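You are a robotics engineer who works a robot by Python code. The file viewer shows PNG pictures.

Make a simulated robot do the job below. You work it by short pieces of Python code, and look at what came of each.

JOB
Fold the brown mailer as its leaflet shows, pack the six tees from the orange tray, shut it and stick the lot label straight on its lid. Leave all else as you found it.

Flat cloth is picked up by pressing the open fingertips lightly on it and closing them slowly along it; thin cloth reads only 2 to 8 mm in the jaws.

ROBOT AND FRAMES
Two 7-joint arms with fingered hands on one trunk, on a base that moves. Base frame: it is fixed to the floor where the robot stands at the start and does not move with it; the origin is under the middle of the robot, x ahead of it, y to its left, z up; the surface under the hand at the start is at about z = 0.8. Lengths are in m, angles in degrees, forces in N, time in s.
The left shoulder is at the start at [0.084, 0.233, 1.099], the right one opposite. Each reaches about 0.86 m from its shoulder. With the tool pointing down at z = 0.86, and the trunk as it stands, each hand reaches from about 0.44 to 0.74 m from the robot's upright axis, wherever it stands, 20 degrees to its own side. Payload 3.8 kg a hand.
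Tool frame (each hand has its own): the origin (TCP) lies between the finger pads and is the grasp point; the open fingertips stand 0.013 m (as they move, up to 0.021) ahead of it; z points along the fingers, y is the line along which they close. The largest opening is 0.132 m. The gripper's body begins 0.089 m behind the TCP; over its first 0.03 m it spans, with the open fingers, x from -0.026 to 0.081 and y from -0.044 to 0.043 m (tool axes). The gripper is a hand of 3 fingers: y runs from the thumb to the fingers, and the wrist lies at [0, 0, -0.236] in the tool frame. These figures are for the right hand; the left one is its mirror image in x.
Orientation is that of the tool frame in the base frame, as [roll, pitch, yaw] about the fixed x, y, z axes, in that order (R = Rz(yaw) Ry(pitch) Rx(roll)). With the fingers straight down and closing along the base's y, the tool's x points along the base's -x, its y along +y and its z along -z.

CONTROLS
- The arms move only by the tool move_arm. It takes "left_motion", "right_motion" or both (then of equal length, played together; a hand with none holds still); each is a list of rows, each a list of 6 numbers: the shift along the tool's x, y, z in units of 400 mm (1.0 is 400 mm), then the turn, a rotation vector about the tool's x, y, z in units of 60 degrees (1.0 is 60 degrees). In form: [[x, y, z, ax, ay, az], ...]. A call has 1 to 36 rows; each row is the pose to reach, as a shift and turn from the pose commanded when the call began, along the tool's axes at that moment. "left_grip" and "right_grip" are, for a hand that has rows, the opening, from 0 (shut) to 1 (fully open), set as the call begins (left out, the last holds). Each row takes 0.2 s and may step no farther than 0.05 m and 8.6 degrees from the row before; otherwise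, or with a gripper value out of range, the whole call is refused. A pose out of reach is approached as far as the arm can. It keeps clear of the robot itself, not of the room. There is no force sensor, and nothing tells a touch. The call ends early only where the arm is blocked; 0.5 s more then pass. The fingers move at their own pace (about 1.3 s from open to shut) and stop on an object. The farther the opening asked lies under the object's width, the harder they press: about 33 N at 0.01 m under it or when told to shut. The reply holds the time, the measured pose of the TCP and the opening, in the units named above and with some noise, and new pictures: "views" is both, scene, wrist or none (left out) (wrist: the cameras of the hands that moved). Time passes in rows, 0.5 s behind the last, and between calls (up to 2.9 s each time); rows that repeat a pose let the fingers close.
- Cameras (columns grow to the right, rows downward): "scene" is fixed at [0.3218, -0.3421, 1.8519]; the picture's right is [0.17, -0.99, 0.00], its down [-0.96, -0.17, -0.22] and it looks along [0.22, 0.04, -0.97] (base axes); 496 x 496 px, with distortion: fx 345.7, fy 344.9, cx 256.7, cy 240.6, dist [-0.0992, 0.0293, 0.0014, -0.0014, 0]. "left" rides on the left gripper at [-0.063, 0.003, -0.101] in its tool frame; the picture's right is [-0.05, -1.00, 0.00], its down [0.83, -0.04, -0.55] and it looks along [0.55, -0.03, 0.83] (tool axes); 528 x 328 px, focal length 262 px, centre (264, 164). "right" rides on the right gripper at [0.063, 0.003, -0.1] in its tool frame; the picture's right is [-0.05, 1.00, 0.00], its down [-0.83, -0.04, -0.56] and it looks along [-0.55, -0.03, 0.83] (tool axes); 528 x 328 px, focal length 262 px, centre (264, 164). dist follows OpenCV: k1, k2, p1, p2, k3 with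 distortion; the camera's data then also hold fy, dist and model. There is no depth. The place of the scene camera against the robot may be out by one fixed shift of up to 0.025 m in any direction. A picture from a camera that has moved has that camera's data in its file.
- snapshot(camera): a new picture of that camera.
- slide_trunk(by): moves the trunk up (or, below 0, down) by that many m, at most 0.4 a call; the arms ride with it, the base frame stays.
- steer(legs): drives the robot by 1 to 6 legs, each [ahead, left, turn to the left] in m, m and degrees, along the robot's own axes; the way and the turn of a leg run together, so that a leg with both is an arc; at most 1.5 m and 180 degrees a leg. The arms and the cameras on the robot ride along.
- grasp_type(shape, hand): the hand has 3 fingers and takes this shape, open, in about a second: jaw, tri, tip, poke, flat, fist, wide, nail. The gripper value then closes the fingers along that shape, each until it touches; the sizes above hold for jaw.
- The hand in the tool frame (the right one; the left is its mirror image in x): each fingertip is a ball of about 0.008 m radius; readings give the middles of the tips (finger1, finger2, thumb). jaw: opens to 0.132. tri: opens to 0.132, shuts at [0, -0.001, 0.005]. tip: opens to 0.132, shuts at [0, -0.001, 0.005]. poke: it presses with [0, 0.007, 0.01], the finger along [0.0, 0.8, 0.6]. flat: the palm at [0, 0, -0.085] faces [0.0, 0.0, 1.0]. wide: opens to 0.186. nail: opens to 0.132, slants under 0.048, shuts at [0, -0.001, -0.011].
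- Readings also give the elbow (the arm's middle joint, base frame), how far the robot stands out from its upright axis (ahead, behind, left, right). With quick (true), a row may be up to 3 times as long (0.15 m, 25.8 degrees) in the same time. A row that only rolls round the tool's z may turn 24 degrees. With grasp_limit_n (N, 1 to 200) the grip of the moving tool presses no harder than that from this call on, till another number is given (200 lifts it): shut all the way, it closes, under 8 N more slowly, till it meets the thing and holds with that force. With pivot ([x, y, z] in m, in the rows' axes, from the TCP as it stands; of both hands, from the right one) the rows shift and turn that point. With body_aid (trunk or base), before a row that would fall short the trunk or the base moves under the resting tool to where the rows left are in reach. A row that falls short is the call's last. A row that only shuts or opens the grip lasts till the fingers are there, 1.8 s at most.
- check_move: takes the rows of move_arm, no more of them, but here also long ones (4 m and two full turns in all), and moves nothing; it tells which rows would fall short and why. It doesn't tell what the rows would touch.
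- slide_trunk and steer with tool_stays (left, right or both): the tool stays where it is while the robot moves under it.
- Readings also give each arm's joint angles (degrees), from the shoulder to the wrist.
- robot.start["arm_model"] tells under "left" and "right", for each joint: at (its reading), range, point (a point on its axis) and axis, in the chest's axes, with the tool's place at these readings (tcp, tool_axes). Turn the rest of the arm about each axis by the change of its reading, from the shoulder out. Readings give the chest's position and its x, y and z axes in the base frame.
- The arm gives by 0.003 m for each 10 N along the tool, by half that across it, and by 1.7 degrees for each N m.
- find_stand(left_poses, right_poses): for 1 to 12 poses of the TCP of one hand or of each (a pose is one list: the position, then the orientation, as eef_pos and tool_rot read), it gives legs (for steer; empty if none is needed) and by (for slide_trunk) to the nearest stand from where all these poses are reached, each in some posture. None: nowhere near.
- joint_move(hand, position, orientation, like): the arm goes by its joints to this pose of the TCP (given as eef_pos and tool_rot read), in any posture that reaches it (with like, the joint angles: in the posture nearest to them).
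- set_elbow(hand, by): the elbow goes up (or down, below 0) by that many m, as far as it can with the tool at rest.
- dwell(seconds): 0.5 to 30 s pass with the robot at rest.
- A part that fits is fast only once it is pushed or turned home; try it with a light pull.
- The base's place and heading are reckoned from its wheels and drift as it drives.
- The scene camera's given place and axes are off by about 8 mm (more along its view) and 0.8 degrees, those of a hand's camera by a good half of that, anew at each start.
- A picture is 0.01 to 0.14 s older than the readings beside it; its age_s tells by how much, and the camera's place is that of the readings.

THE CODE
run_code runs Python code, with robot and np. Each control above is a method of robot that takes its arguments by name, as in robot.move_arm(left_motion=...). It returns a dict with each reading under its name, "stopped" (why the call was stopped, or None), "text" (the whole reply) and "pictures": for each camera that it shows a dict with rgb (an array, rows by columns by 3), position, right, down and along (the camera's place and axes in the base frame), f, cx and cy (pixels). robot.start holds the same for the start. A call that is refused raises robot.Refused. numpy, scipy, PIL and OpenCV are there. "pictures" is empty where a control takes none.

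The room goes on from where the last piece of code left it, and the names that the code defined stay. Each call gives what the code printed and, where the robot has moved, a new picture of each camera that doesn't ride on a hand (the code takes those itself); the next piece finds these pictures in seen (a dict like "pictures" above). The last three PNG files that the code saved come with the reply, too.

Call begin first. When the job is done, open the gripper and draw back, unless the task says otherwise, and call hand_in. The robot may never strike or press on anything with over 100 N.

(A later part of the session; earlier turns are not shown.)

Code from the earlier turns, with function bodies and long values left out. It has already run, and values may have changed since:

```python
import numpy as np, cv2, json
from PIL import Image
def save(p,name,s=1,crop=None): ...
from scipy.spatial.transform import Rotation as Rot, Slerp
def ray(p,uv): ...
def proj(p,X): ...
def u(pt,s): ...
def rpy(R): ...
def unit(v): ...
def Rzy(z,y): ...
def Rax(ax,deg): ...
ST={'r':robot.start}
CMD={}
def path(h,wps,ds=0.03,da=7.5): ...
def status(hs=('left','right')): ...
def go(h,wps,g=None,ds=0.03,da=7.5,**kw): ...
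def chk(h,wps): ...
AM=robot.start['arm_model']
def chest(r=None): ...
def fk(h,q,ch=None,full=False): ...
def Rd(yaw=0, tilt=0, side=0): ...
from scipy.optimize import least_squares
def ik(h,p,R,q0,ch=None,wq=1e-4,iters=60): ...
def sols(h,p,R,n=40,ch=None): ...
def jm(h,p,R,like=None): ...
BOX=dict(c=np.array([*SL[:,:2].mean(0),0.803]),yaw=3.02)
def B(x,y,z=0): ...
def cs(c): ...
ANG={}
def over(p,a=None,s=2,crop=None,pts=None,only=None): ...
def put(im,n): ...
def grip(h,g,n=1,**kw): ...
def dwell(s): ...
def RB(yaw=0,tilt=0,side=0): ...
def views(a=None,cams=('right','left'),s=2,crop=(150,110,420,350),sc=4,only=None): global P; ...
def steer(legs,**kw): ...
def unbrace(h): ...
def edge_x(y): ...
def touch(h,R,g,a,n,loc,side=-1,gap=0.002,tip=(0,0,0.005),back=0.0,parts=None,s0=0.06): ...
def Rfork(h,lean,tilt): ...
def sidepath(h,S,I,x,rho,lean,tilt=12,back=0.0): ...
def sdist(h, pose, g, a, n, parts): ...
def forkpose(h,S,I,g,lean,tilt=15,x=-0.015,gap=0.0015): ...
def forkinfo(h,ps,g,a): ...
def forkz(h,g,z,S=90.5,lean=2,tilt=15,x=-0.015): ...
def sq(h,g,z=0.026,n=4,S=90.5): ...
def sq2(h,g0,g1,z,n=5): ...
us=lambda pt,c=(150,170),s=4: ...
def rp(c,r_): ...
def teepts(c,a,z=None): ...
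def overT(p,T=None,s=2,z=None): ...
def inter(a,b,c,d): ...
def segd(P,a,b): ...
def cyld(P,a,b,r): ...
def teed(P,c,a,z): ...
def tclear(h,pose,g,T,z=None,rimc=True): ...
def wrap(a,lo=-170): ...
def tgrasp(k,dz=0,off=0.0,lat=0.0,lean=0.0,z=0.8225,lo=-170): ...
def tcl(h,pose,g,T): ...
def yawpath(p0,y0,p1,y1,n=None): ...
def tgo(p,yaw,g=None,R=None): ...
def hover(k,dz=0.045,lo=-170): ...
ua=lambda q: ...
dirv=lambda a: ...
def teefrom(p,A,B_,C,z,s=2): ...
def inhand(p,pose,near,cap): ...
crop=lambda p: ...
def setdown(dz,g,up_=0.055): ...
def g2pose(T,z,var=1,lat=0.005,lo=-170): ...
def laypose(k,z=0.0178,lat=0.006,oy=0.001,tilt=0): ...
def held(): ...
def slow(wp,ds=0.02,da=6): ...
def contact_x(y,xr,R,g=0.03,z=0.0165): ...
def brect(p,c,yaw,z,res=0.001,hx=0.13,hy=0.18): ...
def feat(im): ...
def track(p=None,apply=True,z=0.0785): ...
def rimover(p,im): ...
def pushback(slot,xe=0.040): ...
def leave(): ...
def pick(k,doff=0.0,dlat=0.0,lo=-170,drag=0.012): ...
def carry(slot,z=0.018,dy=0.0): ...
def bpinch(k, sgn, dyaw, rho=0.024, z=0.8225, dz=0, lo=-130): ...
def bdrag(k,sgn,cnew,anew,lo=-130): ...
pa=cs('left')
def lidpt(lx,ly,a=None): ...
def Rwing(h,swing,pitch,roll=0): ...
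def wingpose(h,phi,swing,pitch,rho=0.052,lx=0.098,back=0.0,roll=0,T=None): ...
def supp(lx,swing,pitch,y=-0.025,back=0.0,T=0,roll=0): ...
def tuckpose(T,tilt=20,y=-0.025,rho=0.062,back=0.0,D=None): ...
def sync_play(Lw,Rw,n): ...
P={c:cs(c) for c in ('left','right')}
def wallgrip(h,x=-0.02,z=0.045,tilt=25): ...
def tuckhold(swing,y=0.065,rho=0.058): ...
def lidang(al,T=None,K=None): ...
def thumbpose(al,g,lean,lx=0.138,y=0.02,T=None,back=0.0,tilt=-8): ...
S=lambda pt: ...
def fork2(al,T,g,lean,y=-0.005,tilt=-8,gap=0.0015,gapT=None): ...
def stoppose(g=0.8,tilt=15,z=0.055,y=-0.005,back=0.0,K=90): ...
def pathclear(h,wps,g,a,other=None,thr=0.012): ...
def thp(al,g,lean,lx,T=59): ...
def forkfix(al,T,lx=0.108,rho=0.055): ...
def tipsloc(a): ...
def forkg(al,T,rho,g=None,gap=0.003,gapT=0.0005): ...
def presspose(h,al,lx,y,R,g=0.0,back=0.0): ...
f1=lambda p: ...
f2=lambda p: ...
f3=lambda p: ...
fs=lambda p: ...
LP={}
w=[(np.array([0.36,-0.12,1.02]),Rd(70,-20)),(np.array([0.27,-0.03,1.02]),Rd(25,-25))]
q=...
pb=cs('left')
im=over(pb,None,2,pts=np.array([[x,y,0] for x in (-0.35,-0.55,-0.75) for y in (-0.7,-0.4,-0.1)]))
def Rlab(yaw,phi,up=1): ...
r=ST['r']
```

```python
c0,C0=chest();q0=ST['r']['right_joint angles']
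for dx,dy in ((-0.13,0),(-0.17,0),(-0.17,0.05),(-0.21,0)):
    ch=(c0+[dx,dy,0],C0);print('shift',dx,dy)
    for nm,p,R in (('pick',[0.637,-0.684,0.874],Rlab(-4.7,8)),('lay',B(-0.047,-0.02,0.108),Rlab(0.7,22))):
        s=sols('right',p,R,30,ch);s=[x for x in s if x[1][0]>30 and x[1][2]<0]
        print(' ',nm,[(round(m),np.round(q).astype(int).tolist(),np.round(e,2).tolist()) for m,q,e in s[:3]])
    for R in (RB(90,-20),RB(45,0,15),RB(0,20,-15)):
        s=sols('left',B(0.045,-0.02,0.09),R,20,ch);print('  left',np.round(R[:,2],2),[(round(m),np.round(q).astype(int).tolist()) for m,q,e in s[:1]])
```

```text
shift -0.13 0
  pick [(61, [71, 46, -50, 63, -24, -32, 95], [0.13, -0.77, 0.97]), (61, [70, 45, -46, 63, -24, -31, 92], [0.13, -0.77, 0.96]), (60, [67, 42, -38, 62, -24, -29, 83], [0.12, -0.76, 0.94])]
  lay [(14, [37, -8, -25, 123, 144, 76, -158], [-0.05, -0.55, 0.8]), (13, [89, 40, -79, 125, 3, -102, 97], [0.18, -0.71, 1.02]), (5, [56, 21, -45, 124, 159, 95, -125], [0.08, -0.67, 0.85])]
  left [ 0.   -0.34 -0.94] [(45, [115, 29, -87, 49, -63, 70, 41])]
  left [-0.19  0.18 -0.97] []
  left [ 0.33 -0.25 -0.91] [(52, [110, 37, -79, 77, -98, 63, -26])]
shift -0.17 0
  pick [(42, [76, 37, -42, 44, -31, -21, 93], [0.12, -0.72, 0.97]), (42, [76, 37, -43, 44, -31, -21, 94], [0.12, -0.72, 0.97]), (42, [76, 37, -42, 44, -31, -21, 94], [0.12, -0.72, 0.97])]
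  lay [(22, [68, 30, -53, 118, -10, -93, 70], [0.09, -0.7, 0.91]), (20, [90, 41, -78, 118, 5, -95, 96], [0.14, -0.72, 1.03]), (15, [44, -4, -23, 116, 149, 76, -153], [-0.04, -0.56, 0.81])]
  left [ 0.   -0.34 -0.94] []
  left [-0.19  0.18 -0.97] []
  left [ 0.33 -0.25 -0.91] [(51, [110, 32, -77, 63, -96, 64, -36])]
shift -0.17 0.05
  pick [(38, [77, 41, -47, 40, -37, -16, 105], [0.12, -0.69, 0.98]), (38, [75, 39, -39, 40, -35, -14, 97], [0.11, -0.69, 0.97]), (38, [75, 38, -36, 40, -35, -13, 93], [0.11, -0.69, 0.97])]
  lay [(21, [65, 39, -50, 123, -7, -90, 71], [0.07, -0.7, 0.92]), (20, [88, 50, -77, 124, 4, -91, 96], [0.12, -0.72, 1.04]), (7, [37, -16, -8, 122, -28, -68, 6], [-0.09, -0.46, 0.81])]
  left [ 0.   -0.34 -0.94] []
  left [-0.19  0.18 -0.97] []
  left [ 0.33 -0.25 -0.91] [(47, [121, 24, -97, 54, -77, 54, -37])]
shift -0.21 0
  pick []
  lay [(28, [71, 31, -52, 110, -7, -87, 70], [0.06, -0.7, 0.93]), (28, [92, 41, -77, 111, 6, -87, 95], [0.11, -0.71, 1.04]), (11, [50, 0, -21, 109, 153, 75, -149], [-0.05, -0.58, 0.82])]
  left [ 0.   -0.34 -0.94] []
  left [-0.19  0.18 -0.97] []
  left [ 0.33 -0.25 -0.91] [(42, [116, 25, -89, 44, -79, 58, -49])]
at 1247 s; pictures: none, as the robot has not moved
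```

```python
wl=[(np.array([0.42,-0.12,1.05]),RB(20,0,-12))];wr=[(np.array([0.60,-0.70,1.06]),Rd(-20,25))]
print(chk('left',wl)[:30],chk('right',wr)[:30])
go('left',wl,quiet=True);go('right',wr,quiet=True)
steer([[-0.16,0.02,0]]);status()
print(ST['r']['chest position'])
```

```text
every row is in reach
left fin every row is in reach
right fi
steer None [-0.2212, -0.363, 0.4] [0.712, 0.28, 0.565, 0.49]
left pos [ 0.26   -0.0984  1.0481] rpy [-167.7, -0.2, -159.3] err mm [0.1 0.  0. ] deg 0.0 w 0.1317 q [138.3, 88.8, -99.1, 104.1, -59.9, 82.1, -28.3] elb [-0.0005, 0.127, 1.2562]
right pos [ 0.4404 -0.6801  1.061 ] rpy [179.9, 24.9, 160.2] err mm [0. 0. 0.] deg 0.0 w 0.1306 q [142.1, 69.4, -113.9, 78.5, -78.7, 70.5, 144.0] elb [0.0749, -0.7721, 1.2805]
[-0.1917, -0.364, 1.1066]
at 1255 s; pictures: scene
```

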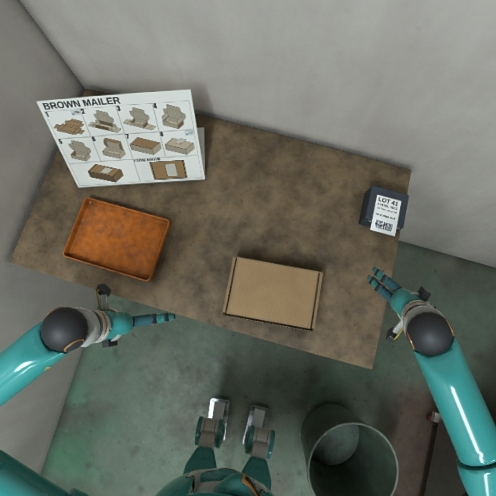

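```python
pp=np.array([0.52,-0.68,1.03]);Rq=Rlab(-4.7,15)
s=[x for x in sols('right',pp,Rq,40) if x[1][0]>30 and x[1][2]<0 and abs(x[1][4])<100]
for m,q,e in s[:6]: print(round(m),np.round(q),np.round(e,2))
qa=np.array(ST['r']['right_joint angles']);qb=min(s,key=lambda x:abs(x[1][0]-95)+0.01*abs(x[1][4]))[1];print(qb)
for t in np.linspace(0,1,7):
    P_,T_,pts,_=fk('right',qa+(qb-qa)*t,None,True);print(np.round(P_,3),np.round(T_[:,2],2),'elb',np.round(pts[3],2))
```

```text
45 [ 60.  43.  -5.  99.  12. -62.  32.] [ 0.07 -0.77  0.93]
45 [ 60.  42.  -4.  99.  12. -62.  31.] [ 0.07 -0.77  0.93]
45 [ 61.  46.  -9.  99.  13. -61.  36.] [ 0.06 -0.78  0.94]
45 [ 66.  61. -26.  99.  16. -57.  55.] [ 0.06 -0.83  1.  ]
45 [ 68.  64. -30.  99.  17. -56.  59.] [ 0.06 -0.83  1.02]
44 [ 71.  68. -37. 100.  17. -54.  65.] [ 0.06 -0.84  1.04]
[ 95.0134  77.9848 -73.7377 100.5085  15.9072 -48.6999  88.2156]
[ 0.44  -0.679  1.061] [ 0.4  -0.14 -0.91] elb [ 0.08 -0.77  1.28]
[ 0.452 -0.569  1.036] [ 0.45  0.31 -0.84] elb [ 0.08 -0.79  1.25]
[ 0.465 -0.496  1.059] [ 0.52  0.62 -0.58] elb [ 0.09 -0.8   1.23]
[ 0.488 -0.48   1.098] [ 0.66  0.7  -0.28] elb [ 0.09 -0.81  1.2 ]
[ 0.519 -0.52   1.117] [ 0.83  0.55 -0.08] elb [ 0.08 -0.82  1.18]
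[ 0.536 -0.595  1.094] [ 0.96  0.25 -0.08] elb [ 0.07 -0.84  1.15]
[ 0.52 -0.68  1.03] [ 0.96 -0.08 -0.26] elb [ 0.06 -0.85  1.13]
at 1255 s; pictures: none, as the robot has not moved
```

```python
jm('right',pp,Rq,like=qb)
ul=np.array([np.cos(np.radians(-4.7)),np.sin(np.radians(-4.7)),0]);NE=(LP['NR']+LP['NL'])/2;NE[2]=0.8742
Rg=Rlab(-4.7,8)
w=[(NE-ul*0.07+[0,0,0.07],Rlab(-4.7,10)),(NE-ul*0.06+[0,0,0.02],Rg)]
c=pathclear('right',w,0.3,ANG,1.0,thr=0.03);print(c,chk('right',w)[:40])
if all(v[0]>10 for v in c[0].values()):
    go('right',w,g=0.3,ds=0.02)
L4=cs('right');put(over(L4,None,2,pts=np.array(list(LP.values()))),'a.png')
```

```text
right pos [ 0.5206 -0.6799  1.0304] rpy [105.0, -0.1, 85.4] err mm [0.6 0.1 0.4] deg 0.1 w 0.1306 q [95.2, 78.3, -73.4, 100.8, 16.2, -48.8, 87.9] elb [0.0628, -0.8472, 1.1346]
({}, 407) every row is in reach
right fingertips a
right pos [ 0.5661 -0.6785  0.8939] rpy [98.2, 0.0, 85.2] err mm [ 0.1 -0.3 -0.3] deg 0.2 w 0.0403 q [78.2, 60.8, -69.6, 79.7, -18.1, -42.0, 108.1] elb [0.0921, -0.8076, 1.0229]
at 1260 s; pictures: scene, a.png
```

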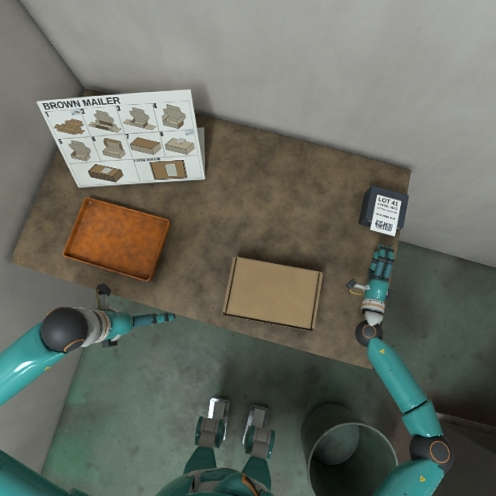

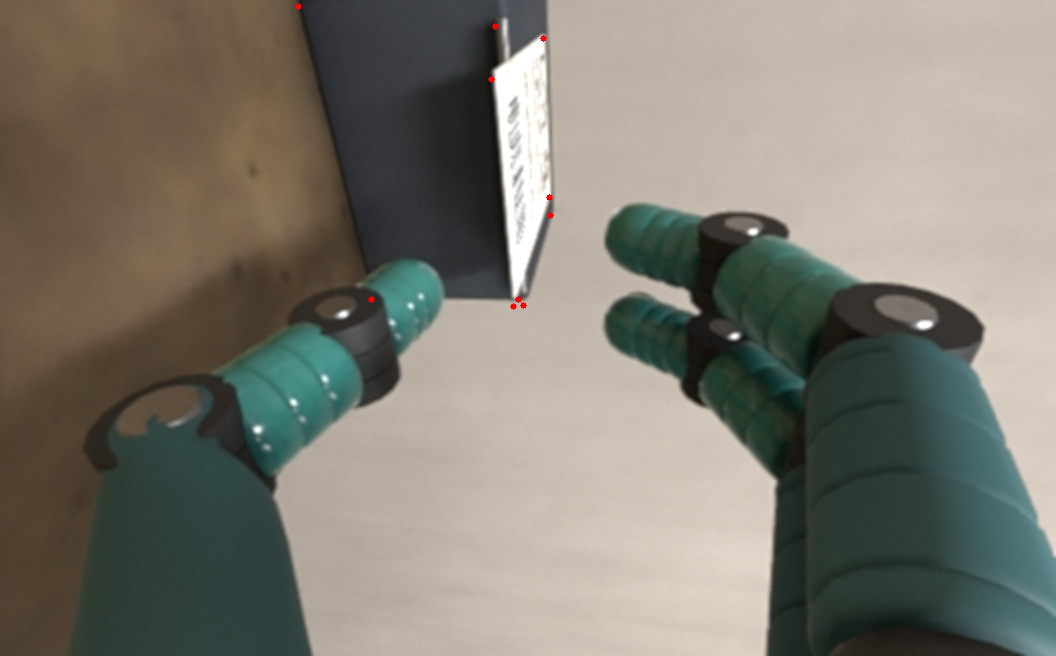

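```python
save(L4,'c.png',6,(200,0,330,165))
go('right',[(NE-ul*0.03+[0,0.02,0.075],Rlab(-4.7,25))],ds=0.02);L5=cs('right');save(L5,'a.png',4,(130,0,390,240))
go('right',[(NE-ul*0.04+[0,0.045,0.05],Rlab(5,15))],ds=0.02);L6=cs('right');save(L6,'b.png',4,(130,60,390,300))
```

```text
right pos [ 0.5966 -0.6599  0.9506] rpy [115.0, -0.1, 85.4] err mm [0.7 0.7 1.4] deg 0.1 w 0.0396 q [98.7, 61.4, -81.1, 73.4, 29.4, -38.5, 77.6] elb [0.1255, -0.7807, 1.1101]
right pos [ 0.5862 -0.6344  0.925 ] rpy [105.0, 0.0, 95.1] err mm [0.2 0.4 0.8] deg 0.1 w 0.0396 q [85.8, 61.2, -71.7, 77.1, 0.9, -29.6, 91.9] elb [0.1059, -0.7979, 1.0597]
at 1262 s; pictures: scene, c.png, a.png, b.png
```

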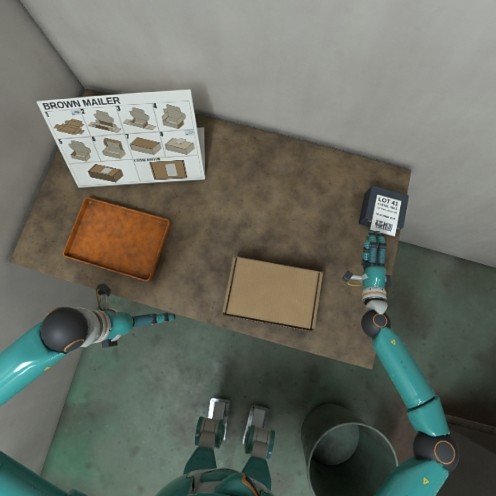

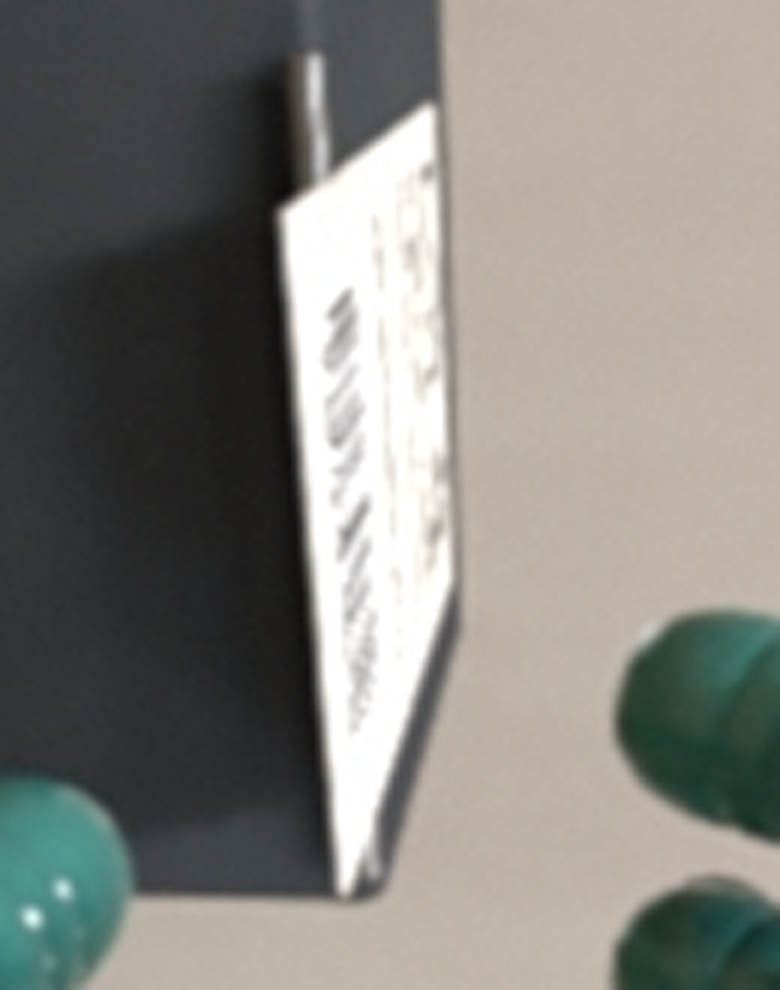

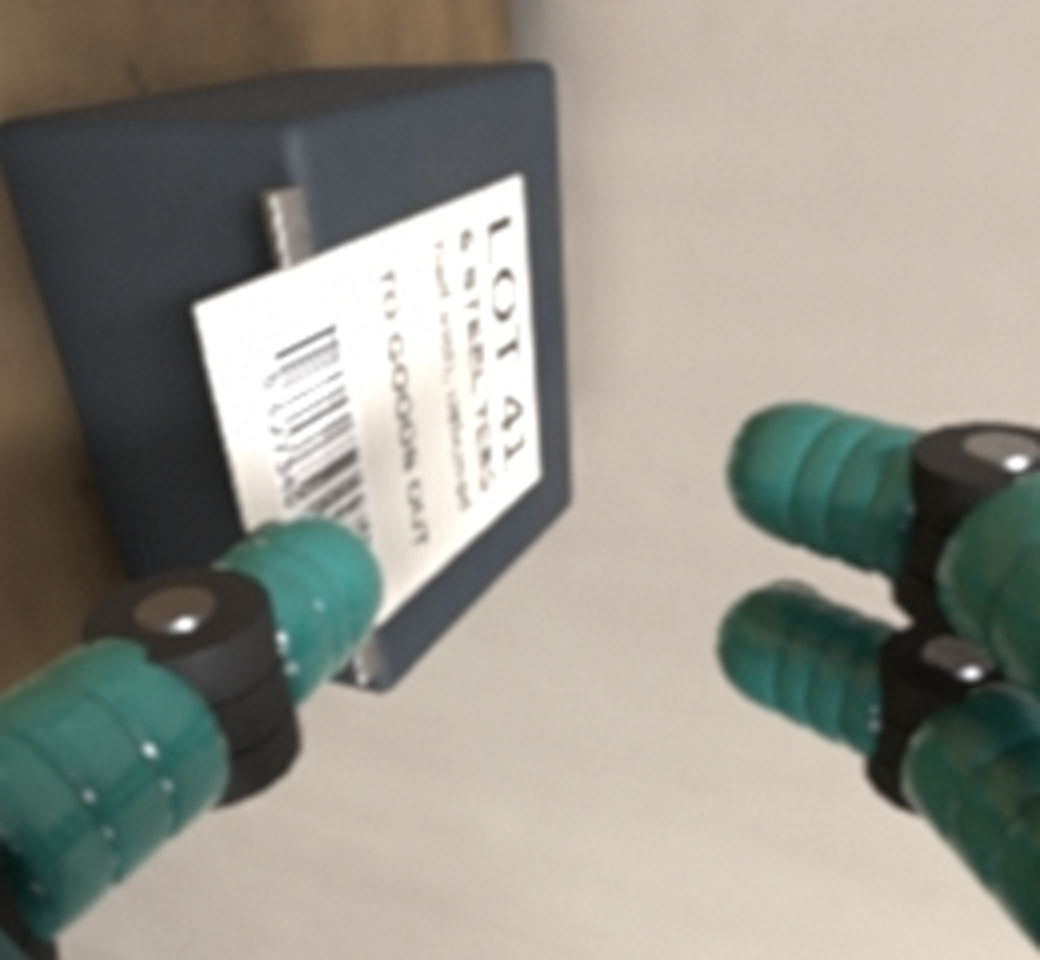

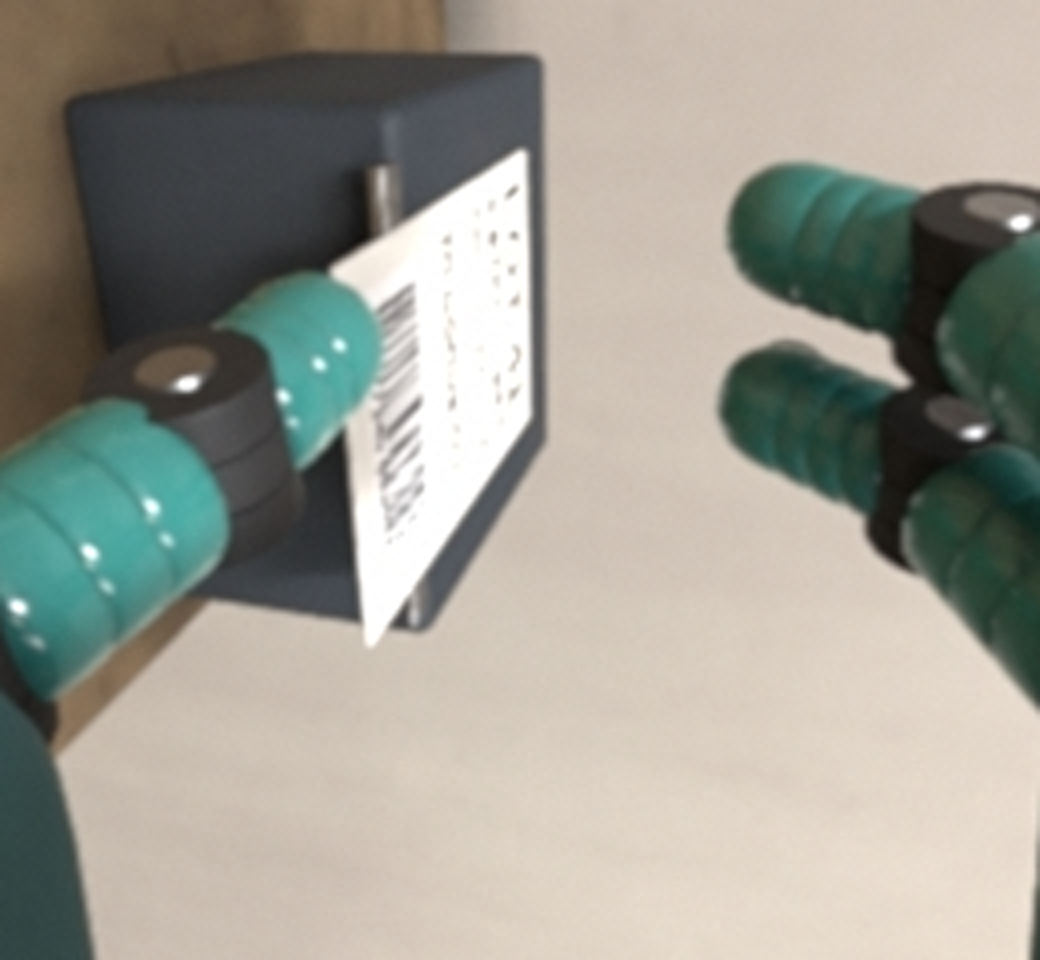

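```python
LW,LL=0.0777,0.1165
LOC={'NL':(-LL/2,LW/2,0),'NR':(-LL/2,-LW/2,0),'FL':(LL/2,LW/2,0),'FR':(LL/2,-LW/2,0)}
def labfit(obs,c0,R0,rot=(0,1,2)):
    def un(x):
        rv=np.zeros(3);rv[list(rot)]=x[3:]
        return c0+x[:3]*1e-3,R0@Rot.from_rotvec(np.radians(rv)).as_matrix()
    def rs(x):
        c,R=un(x);r=[]
        for p,uv,k in obs:
            if isinstance(k,tuple):
                A,B_=[c+R@np.array(LOC[j]) for j in k];nn=unit(np.cross(A-p['position'],B_-p['position']));r.append(ray(p,uv)[0]@nn*p['f'])
            else: r+=list(proj(p,c+R@np.array(LOC[k]))[0]-uv)
        return np.array(r)
    s=least_squares(rs,np.zeros(3+len(rot)));c,R=un(s.x);print('label',np.round(c,4),'rpy',np.round(rpy(R),1),'res',np.round(s.fun,1));return c,R
f4=lambda p:u(p,6)+[200,0];f5=lambda p:u(p,4)+[130,0];f6=lambda p:u(p,4)+[130,60]
ob=[(L4,f4((279,210)),'NL'),(L4,f4((342,897)),'NR'),(L4,f4((435,100)),'FL'),(L4,f4((452,580)),'FR'),(L5,f5((192,305)),'NL'),(L5,f5((522,174)),'FL'),(L5,f5((540,474)),'FR'),
(L6,f6((330,267)),'NL'),(L6,f6((368,648)),'NR'),(L6,f6((527,148)),'FL'),(L6,f6((531,416)),'FR')]
c_old=np.mean([LP[k] for k in LOC],0);print(c_old)
LC,LR=labfit(ob,c_old,Rax([0,0,1],-4.7),rot=(2,))
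labfit(ob,c_old,Rax([0,0,1],-4.7));
```

```text
[ 0.6838 -0.6879  0.8742]
label [ 0.685  -0.6858  0.8741] rpy [ 0.   0.  -4.8] res [ 0.4  0.4 -0.5  0.9 -0.6  0.2 -0.7  0.2  0.9 -1.3  0.4 -1.3  0.  -0.1  0.4  0.1 -0.4  1.3 -0.1 -0.3 -0.4  0.1]
label [ 0.6853 -0.6859  0.8741] rpy [-0.4 -0.2 -4.8] res [-0.2  0.5 -0.3  0.8 -0.6  0.3 -0.2  0.2  0.7 -1.4  0.5 -1.2  0.5 -0.1  0.   0.1 -0.1  1.2 -0.1 -0.2  0.1  0.2]
at 1262 s; pictures: none, as the robot has not moved
```

```python
ul=LR[:,0];NE=LC-ul*LL/2;Rg=Rlab(-4.8,5)
go('right',[(NE-ul*0.045+[0,0,0.03],Rg),(NE-ul*0.035+[0,0,0.0004],Rg)],g=0.2,ds=0.015)
go('right',[(NE+ul*0.0085+[0,0,0.0004],Rg)],ds=0.006)
dwell(0.5);print(ST['r']['right_fingertips'])
L7=cs('right');put(over(L7,None,2,pts=np.array([LC+LR@np.array(v) for v in LOC.values()])),'a.png');save(cs('scene'),'c.png',10,(340,175,420,275))
```

```text
right pos [ 0.5914 -0.6784  0.8744] rpy [95.0, 0.2, 85.1] err mm [-0.6 -0.3 -0.1] deg 0.2 w 0.026 q [73.6, 52.2, -60.9, 67.4, -30.0, -36.4, 110.2] elb [0.0969, -0.7771, 0.9858]
right pos [ 0.6343 -0.6817  0.8742] rpy [95.1, 0.3, 85.1] err mm [-1.1 -0.  -0.3] deg 0.3 w 0.026 q [78.2, 44.0, -58.8, 48.8, -36.8, -26.5, 114.8] elb [0.1219, -0.7329, 0.9832]
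[[0.0119, 0.0207, 0.0041], [-0.0122, 0.0213, 0.005], [-0.0001, -0.0219, 0.004]]
at 1267 s; pictures: scene, a.png, c.png
```

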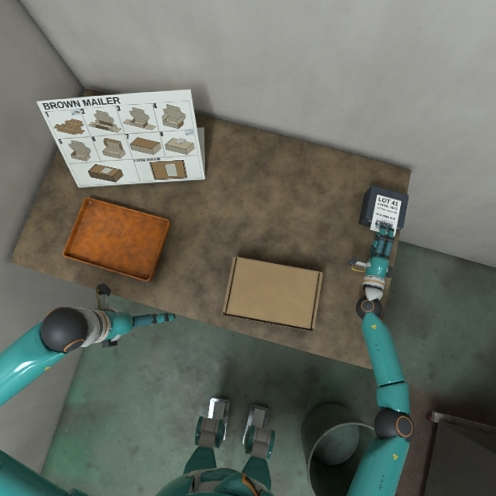

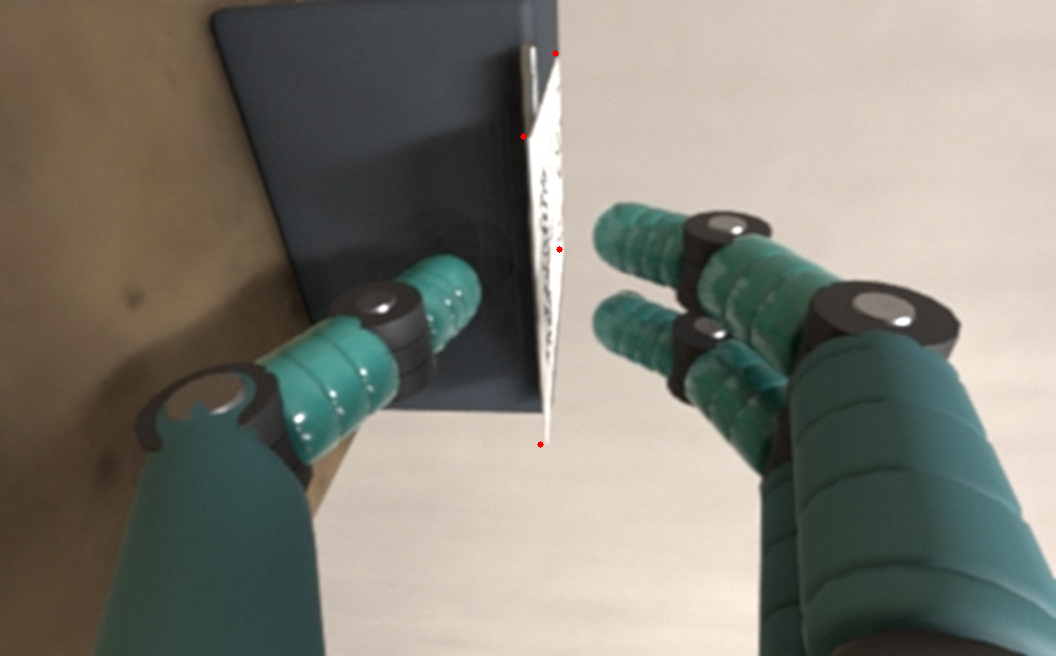

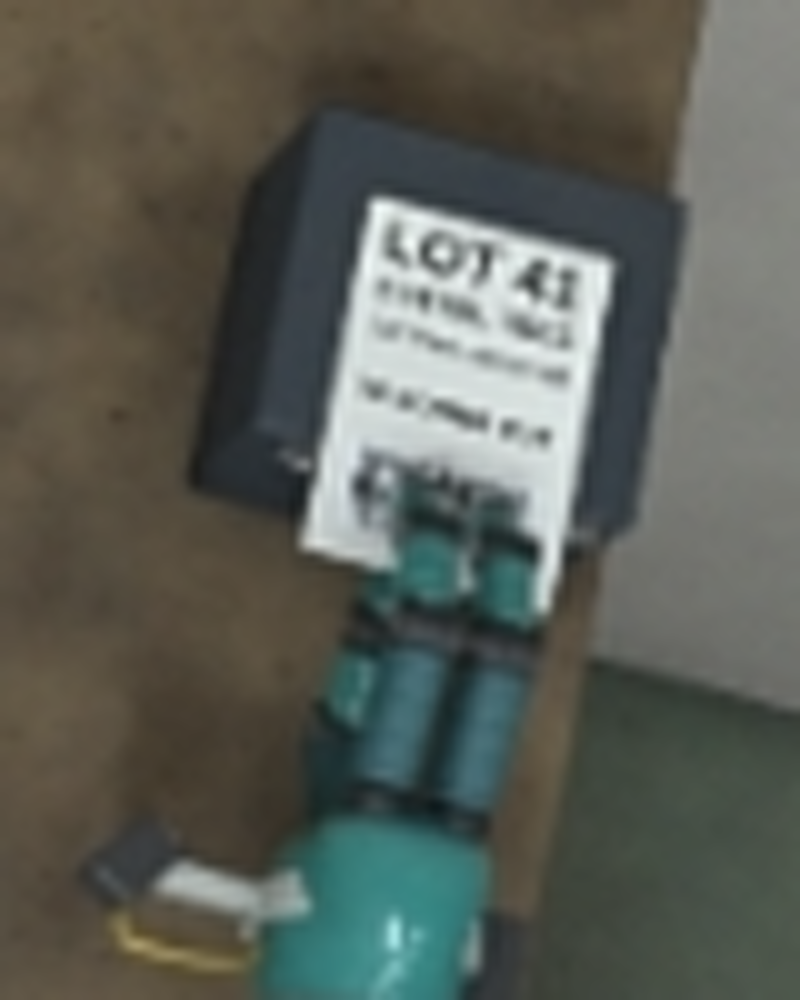

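```python
go('right',[(NE+ul*0.009+[0,0,0.0012],Rg)],quiet=True)
grip('right',0.0,6,grasp_limit_n=6)
dwell(1.0);print(ST['r']['right_fingertips'],ST['r']['right_width'])
L8=cs('right');put(over(L8,None,2,pts=np.array([LC+LR@np.array(v) for v in LOC.values()])),'a.png');save(cs('scene'),'c.png',10,(340,175,420,275))
```

```text
right g 0.0 w 0.0001 [[0.0123, 0.0069, 0.0041], [-0.0125, 0.0069, 0.0054], [-0.0003, -0.0071, 0.0041]]
[[0.0123, 0.0069, 0.0041], [-0.0125, 0.0069, 0.0054], [-0.0003, -0.0071, 0.0041]] 0.0001
at 1270 s; pictures: scene, a.png, c.png
```

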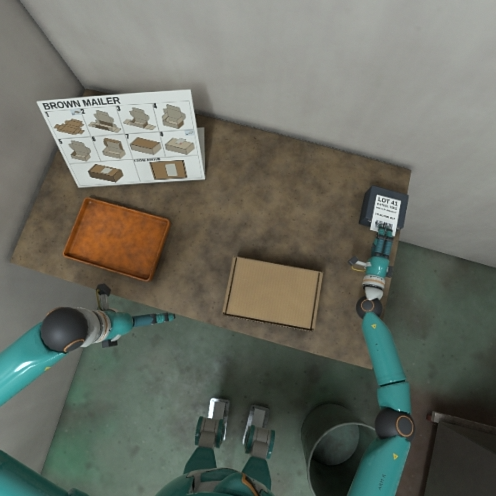

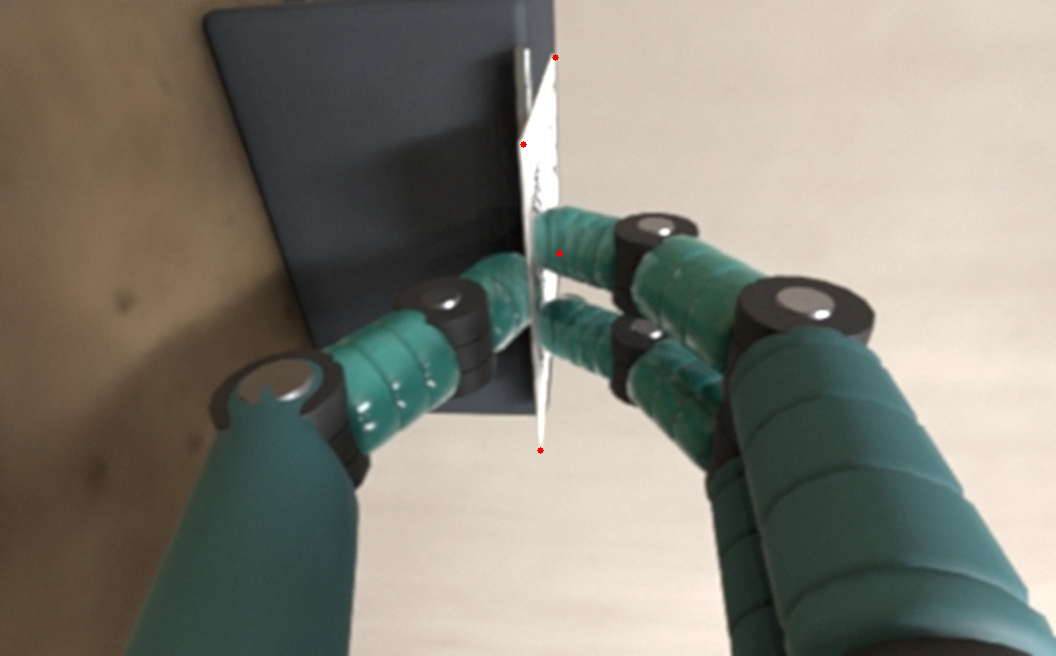

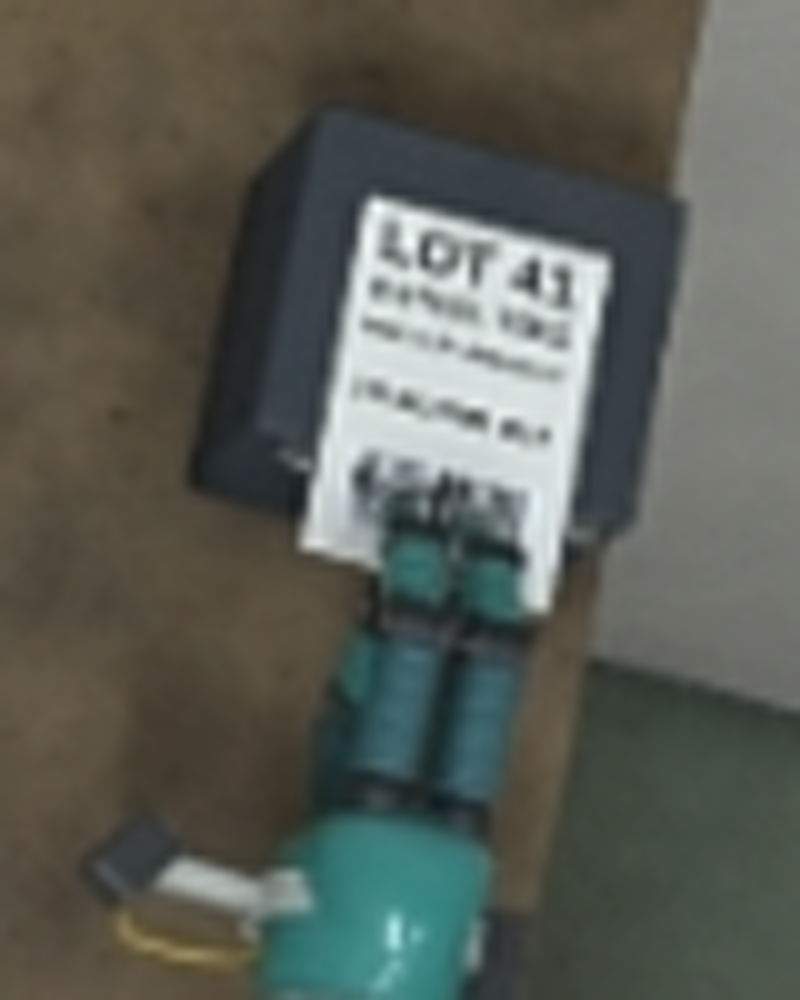

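```python
p,R=CMD['right']
go('right',[(p-ul*0.008+[0,0,0.006],R),(p-ul*0.015+[0,0,0.02],R)],ds=0.003)
print(ST['r']['right_fingertips'],ST['r']['right_width'])
L9=cs('right');save(L9,'a.png',2);save(cs('scene'),'c.png',10,(340,175,420,275))
```

```text
right pos [ 0.6208 -0.681   0.8948] rpy [95.1, 0.2, 85.1] err mm [-0.1 -0.5 -0.5] deg 0.2 w 0.0001 q [78.5, 49.8, -62.0, 59.3, -28.1, -31.6, 109.7] elb [0.1173, -0.7622, 0.999]
[[0.0123, 0.0069, 0.0041], [-0.0125, 0.0069, 0.0054], [-0.0003, -0.0071, 0.0041]] 0.0001
at 1272 s; pictures: scene, a.png, c.png
```

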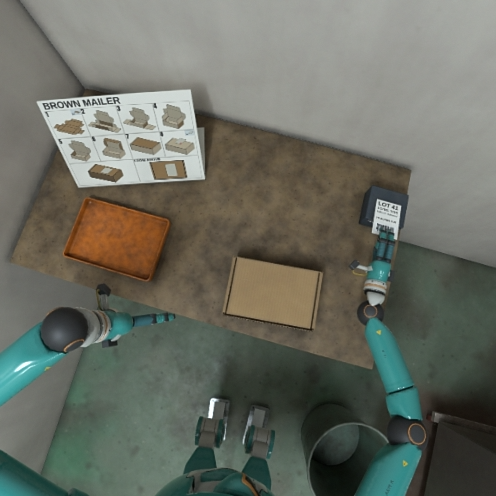

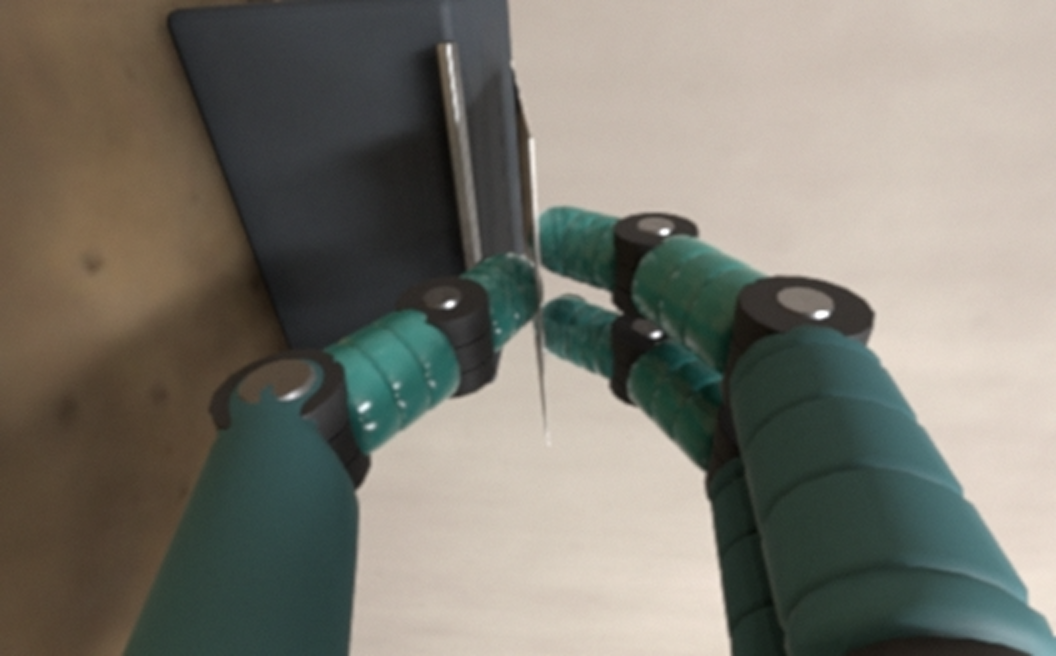

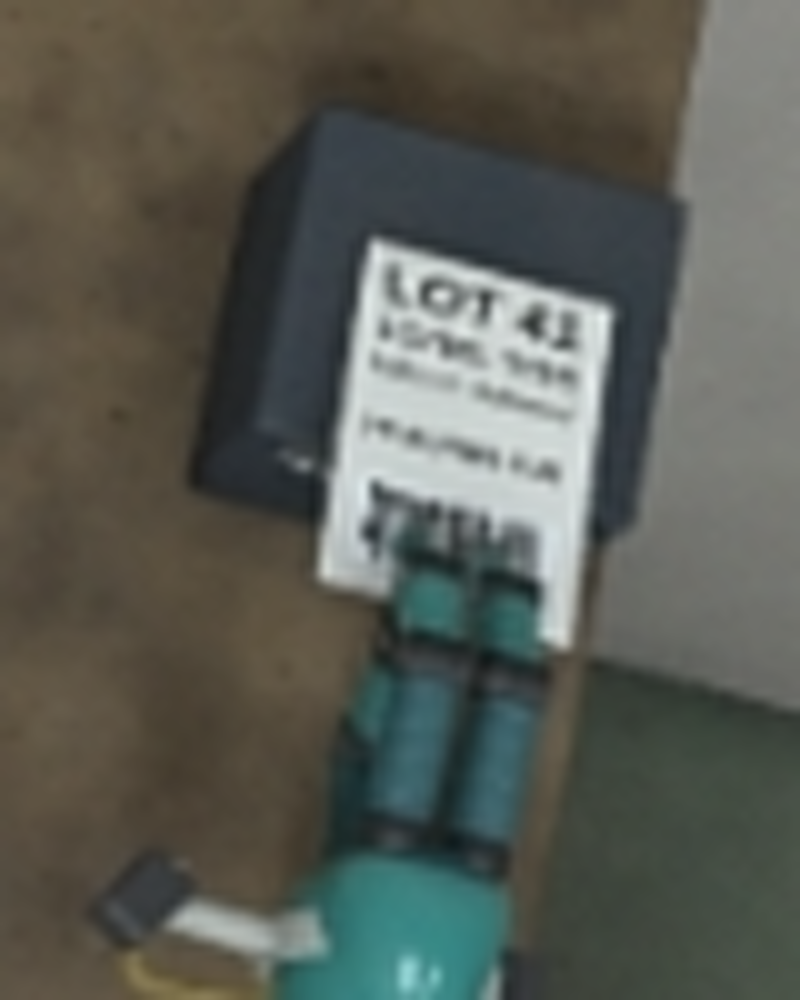

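```python
p,R=CMD['right']
go('right',[(p-ul*0.008+[0,0,0.04],R)],ds=0.005)
print(ST['r']['right_fingertips'],ST['r']['right_width'])
L9=cs('right');save(L9,'a.png',2);save(cs('scene'),'c.png',10,(340,175,420,275))
```

```text
right pos [ 0.6122 -0.6784  0.935 ] rpy [95.1, 0.1, 85.1] err mm [-0.8  1.4 -0.3] deg 0.2 w 0.0001 q [80.5, 54.8, -62.5, 67.6, -19.0, -34.9, 102.6] elb [0.1129, -0.7792, 1.0201]
[[0.0122, 0.0057, 0.0039], [-0.0125, 0.0069, 0.0054], [-0.0003, -0.0071, 0.0041]] 0.0001
at 1275 s; pictures: scene, a.png, c.png
```

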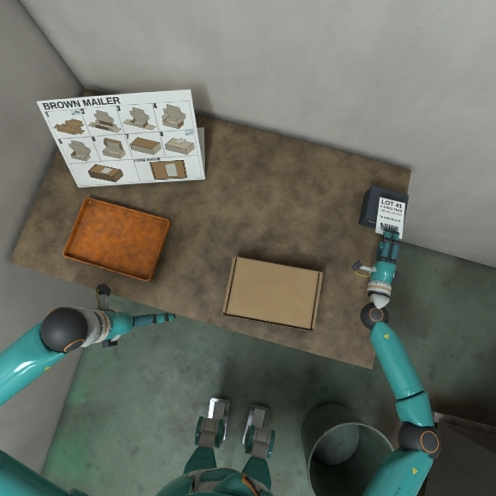

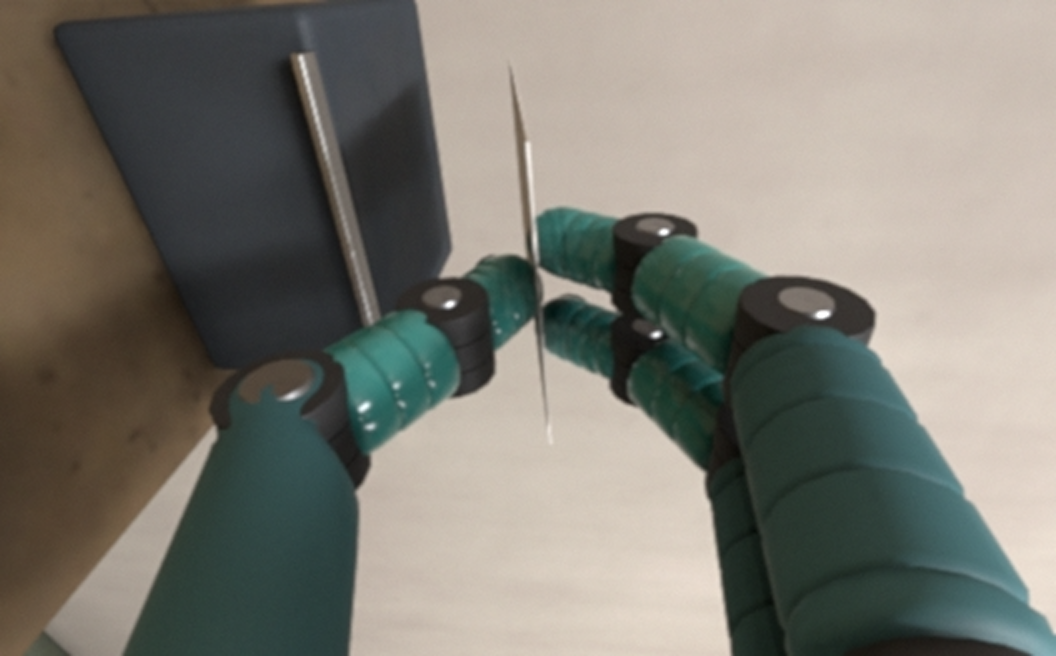

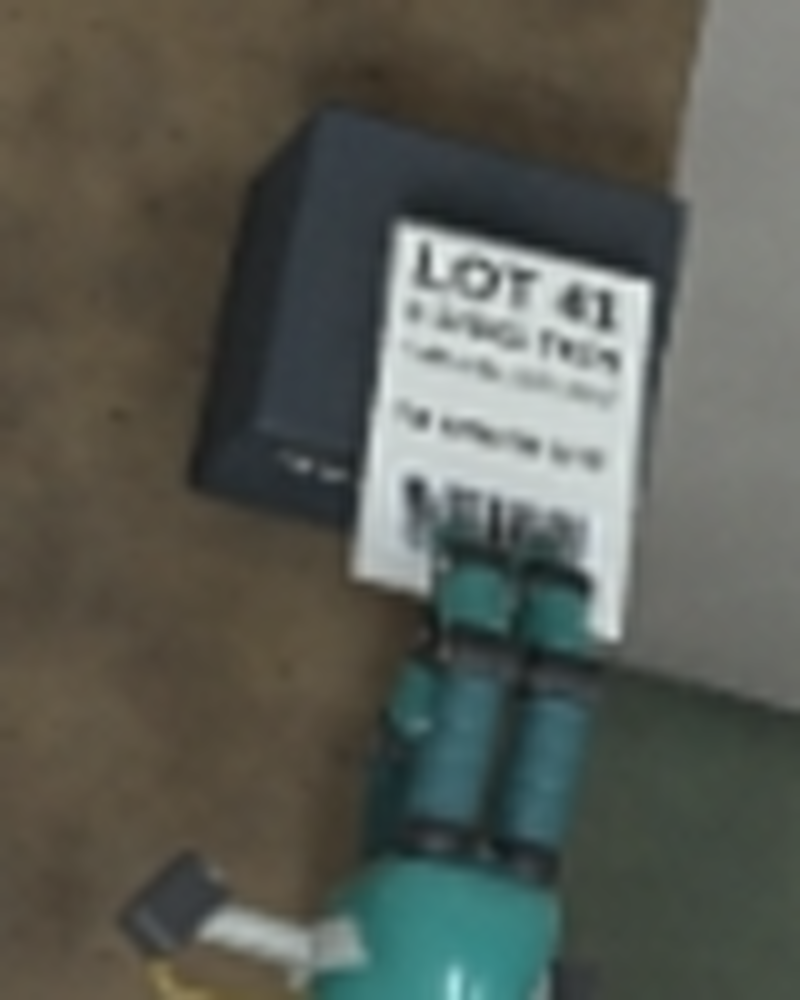

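```python
tg=np.array([0.69,0.0,0.86]);out=[]
def cand(k,v):
    if isinstance(v,dict) and 'rgb' in v and 'position' in v:
        d=tg-np.array(v['position']);z=d@np.array(v['along'])
        if z>0.03:
            uv=proj(v,tg)[0]
            if 0<uv[0]<v['rgb'].shape[1] and 0<uv[1]<v['rgb'].shape[0]: out.append((round(z/v['f']*1000,2),k,np.round(uv)))
for k,v in list(globals().items()):
    cand(k,v)
    if isinstance(v,dict):
        for kk,vv in v.items(): cand(f'{k}[{kk!r}]',vv)
    if isinstance(v,list):
        for kk,vv in enumerate(v): cand(f'{k}[{kk}]',vv)
out.sort(key=lambda t:t[0]);print(out[:10])
import os;print(sorted(os.listdir('.'))[:60])
```

```text
[(np.float64(1.02), 'pa', array([171., 306.])), (np.float64(1.98), 'R0', array([443., 262.])), (np.float64(2.83), 'Rr', array([235., 160.])), (np.float64(3.06), "P['scene']", array([162., 175.])), (np.float64(3.06), 'S0c', array([162., 175.])), (np.float64(3.06), 'S2', array([162., 175.])), (np.float64(3.06), 'Pa', array([162., 175.])), (np.float64(3.06), 'S3', array([162., 175.])), (np.float64(3.06), 'ps', array([162., 175.])), (np.float64(3.06), 'S_', array([162., 175.]))]
['.link', '.mark', '.new', '.shown', 'a.png', 'b.png', 'box.png', 'c.png', 'leaf.png', 'left.png', 'now.json', 'pics', 'printed.txt', 'right.png', 'scene.png']
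at 1275 s; pictures: none, as the robot has not moved
```

```python
im=Image.open('leaf.png');print(im.size);im.save('a.png');save(pa,'b.png',2)
```

```text
(1295, 805)
at 1275 s; pictures: a.png, b.png
```

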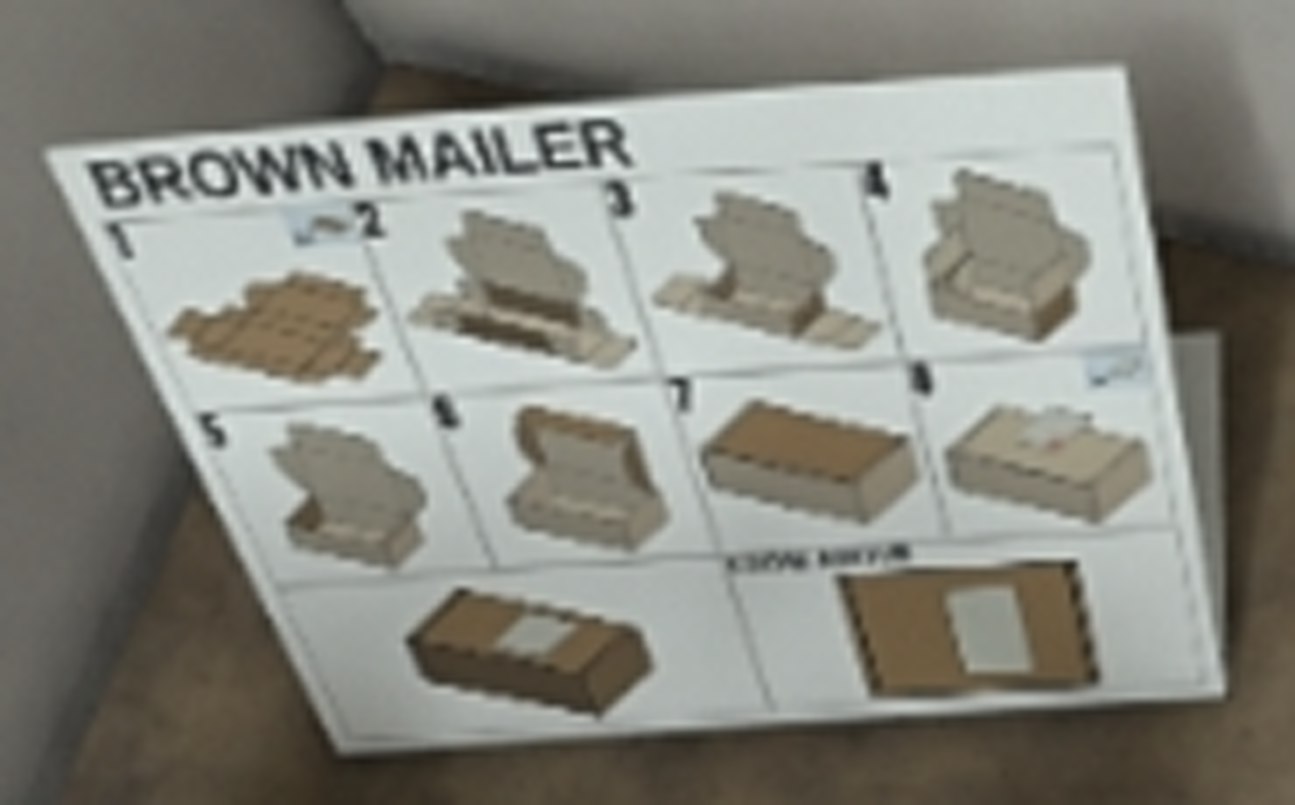

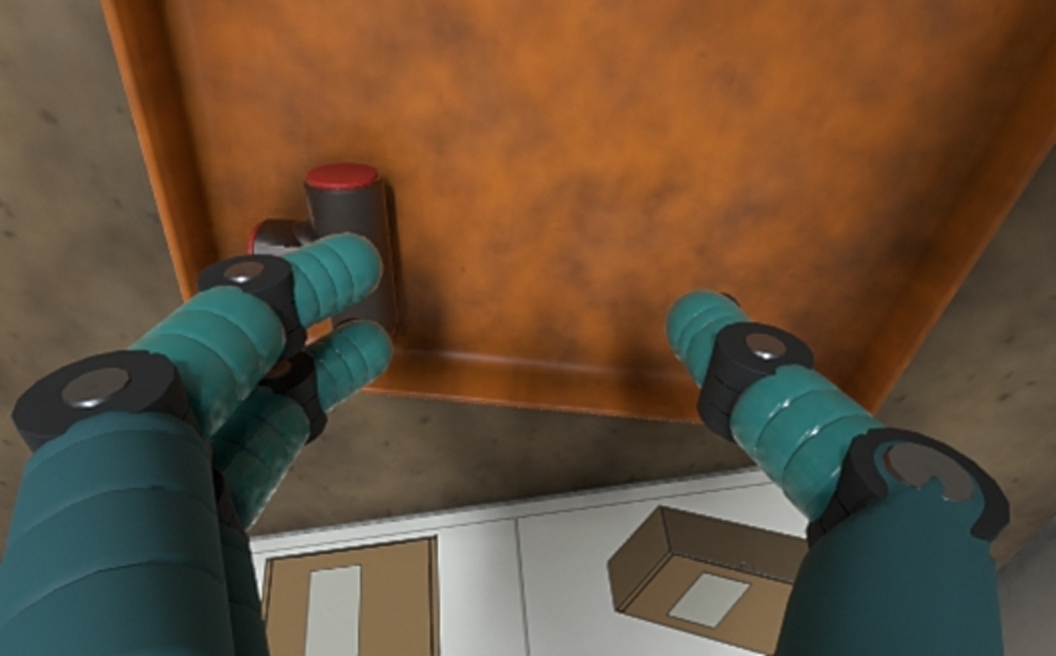

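```python
BOX['c']=BOX['c']+[0.001,0.002,0]
Rh=Rlab(BOX['yaw'],18)
w=[(np.array([0.52,-0.62,0.975]),Rlab(-2,12)),(B(-0.048,-0.0205,0.165),Rh),(B(-0.048,-0.0205,0.142),Rh)]
c=pathclear('right',w,0.0,ANG,1.0,thr=0.03);t=chk('right',w);print(c,t[:200])
if 'every row' in t and c[1]>30:
    go('right',w,ds=0.015,da=3)
print(ST['r']['right_fingertips'])
views(ANG,crop=(150,170,420,390));save(P['scene'],'c.png',8,(215,245,335,345))
```

```text
({'F': (30, 't1')}, 157) every row is in reach
right fingertips at the last pose, as now bent (base frame): [[0.357, -0.403, 0.95], [0.359, -0.427, 0.95], [0.354, -0.415, 0.937]]
right pos [ 0.3519 -0.4132  0.9451] rpy [107.8, 0.2, 90.7] err mm [-0.2  1.9  0.1] deg 0.3 w 0.0001 q [87.4, 43.7, -72.3, 124.6, 0.1, -98.3, 91.1] elb [0.1426, -0.7154, 1.0217]
[[0.013, 0.0072, 0.0052], [-0.0125, 0.0069, 0.0054], [-0.0003, -0.0071, 0.0041]]
at 1280 s; pictures: scene, a.png, b.png, c.png
```

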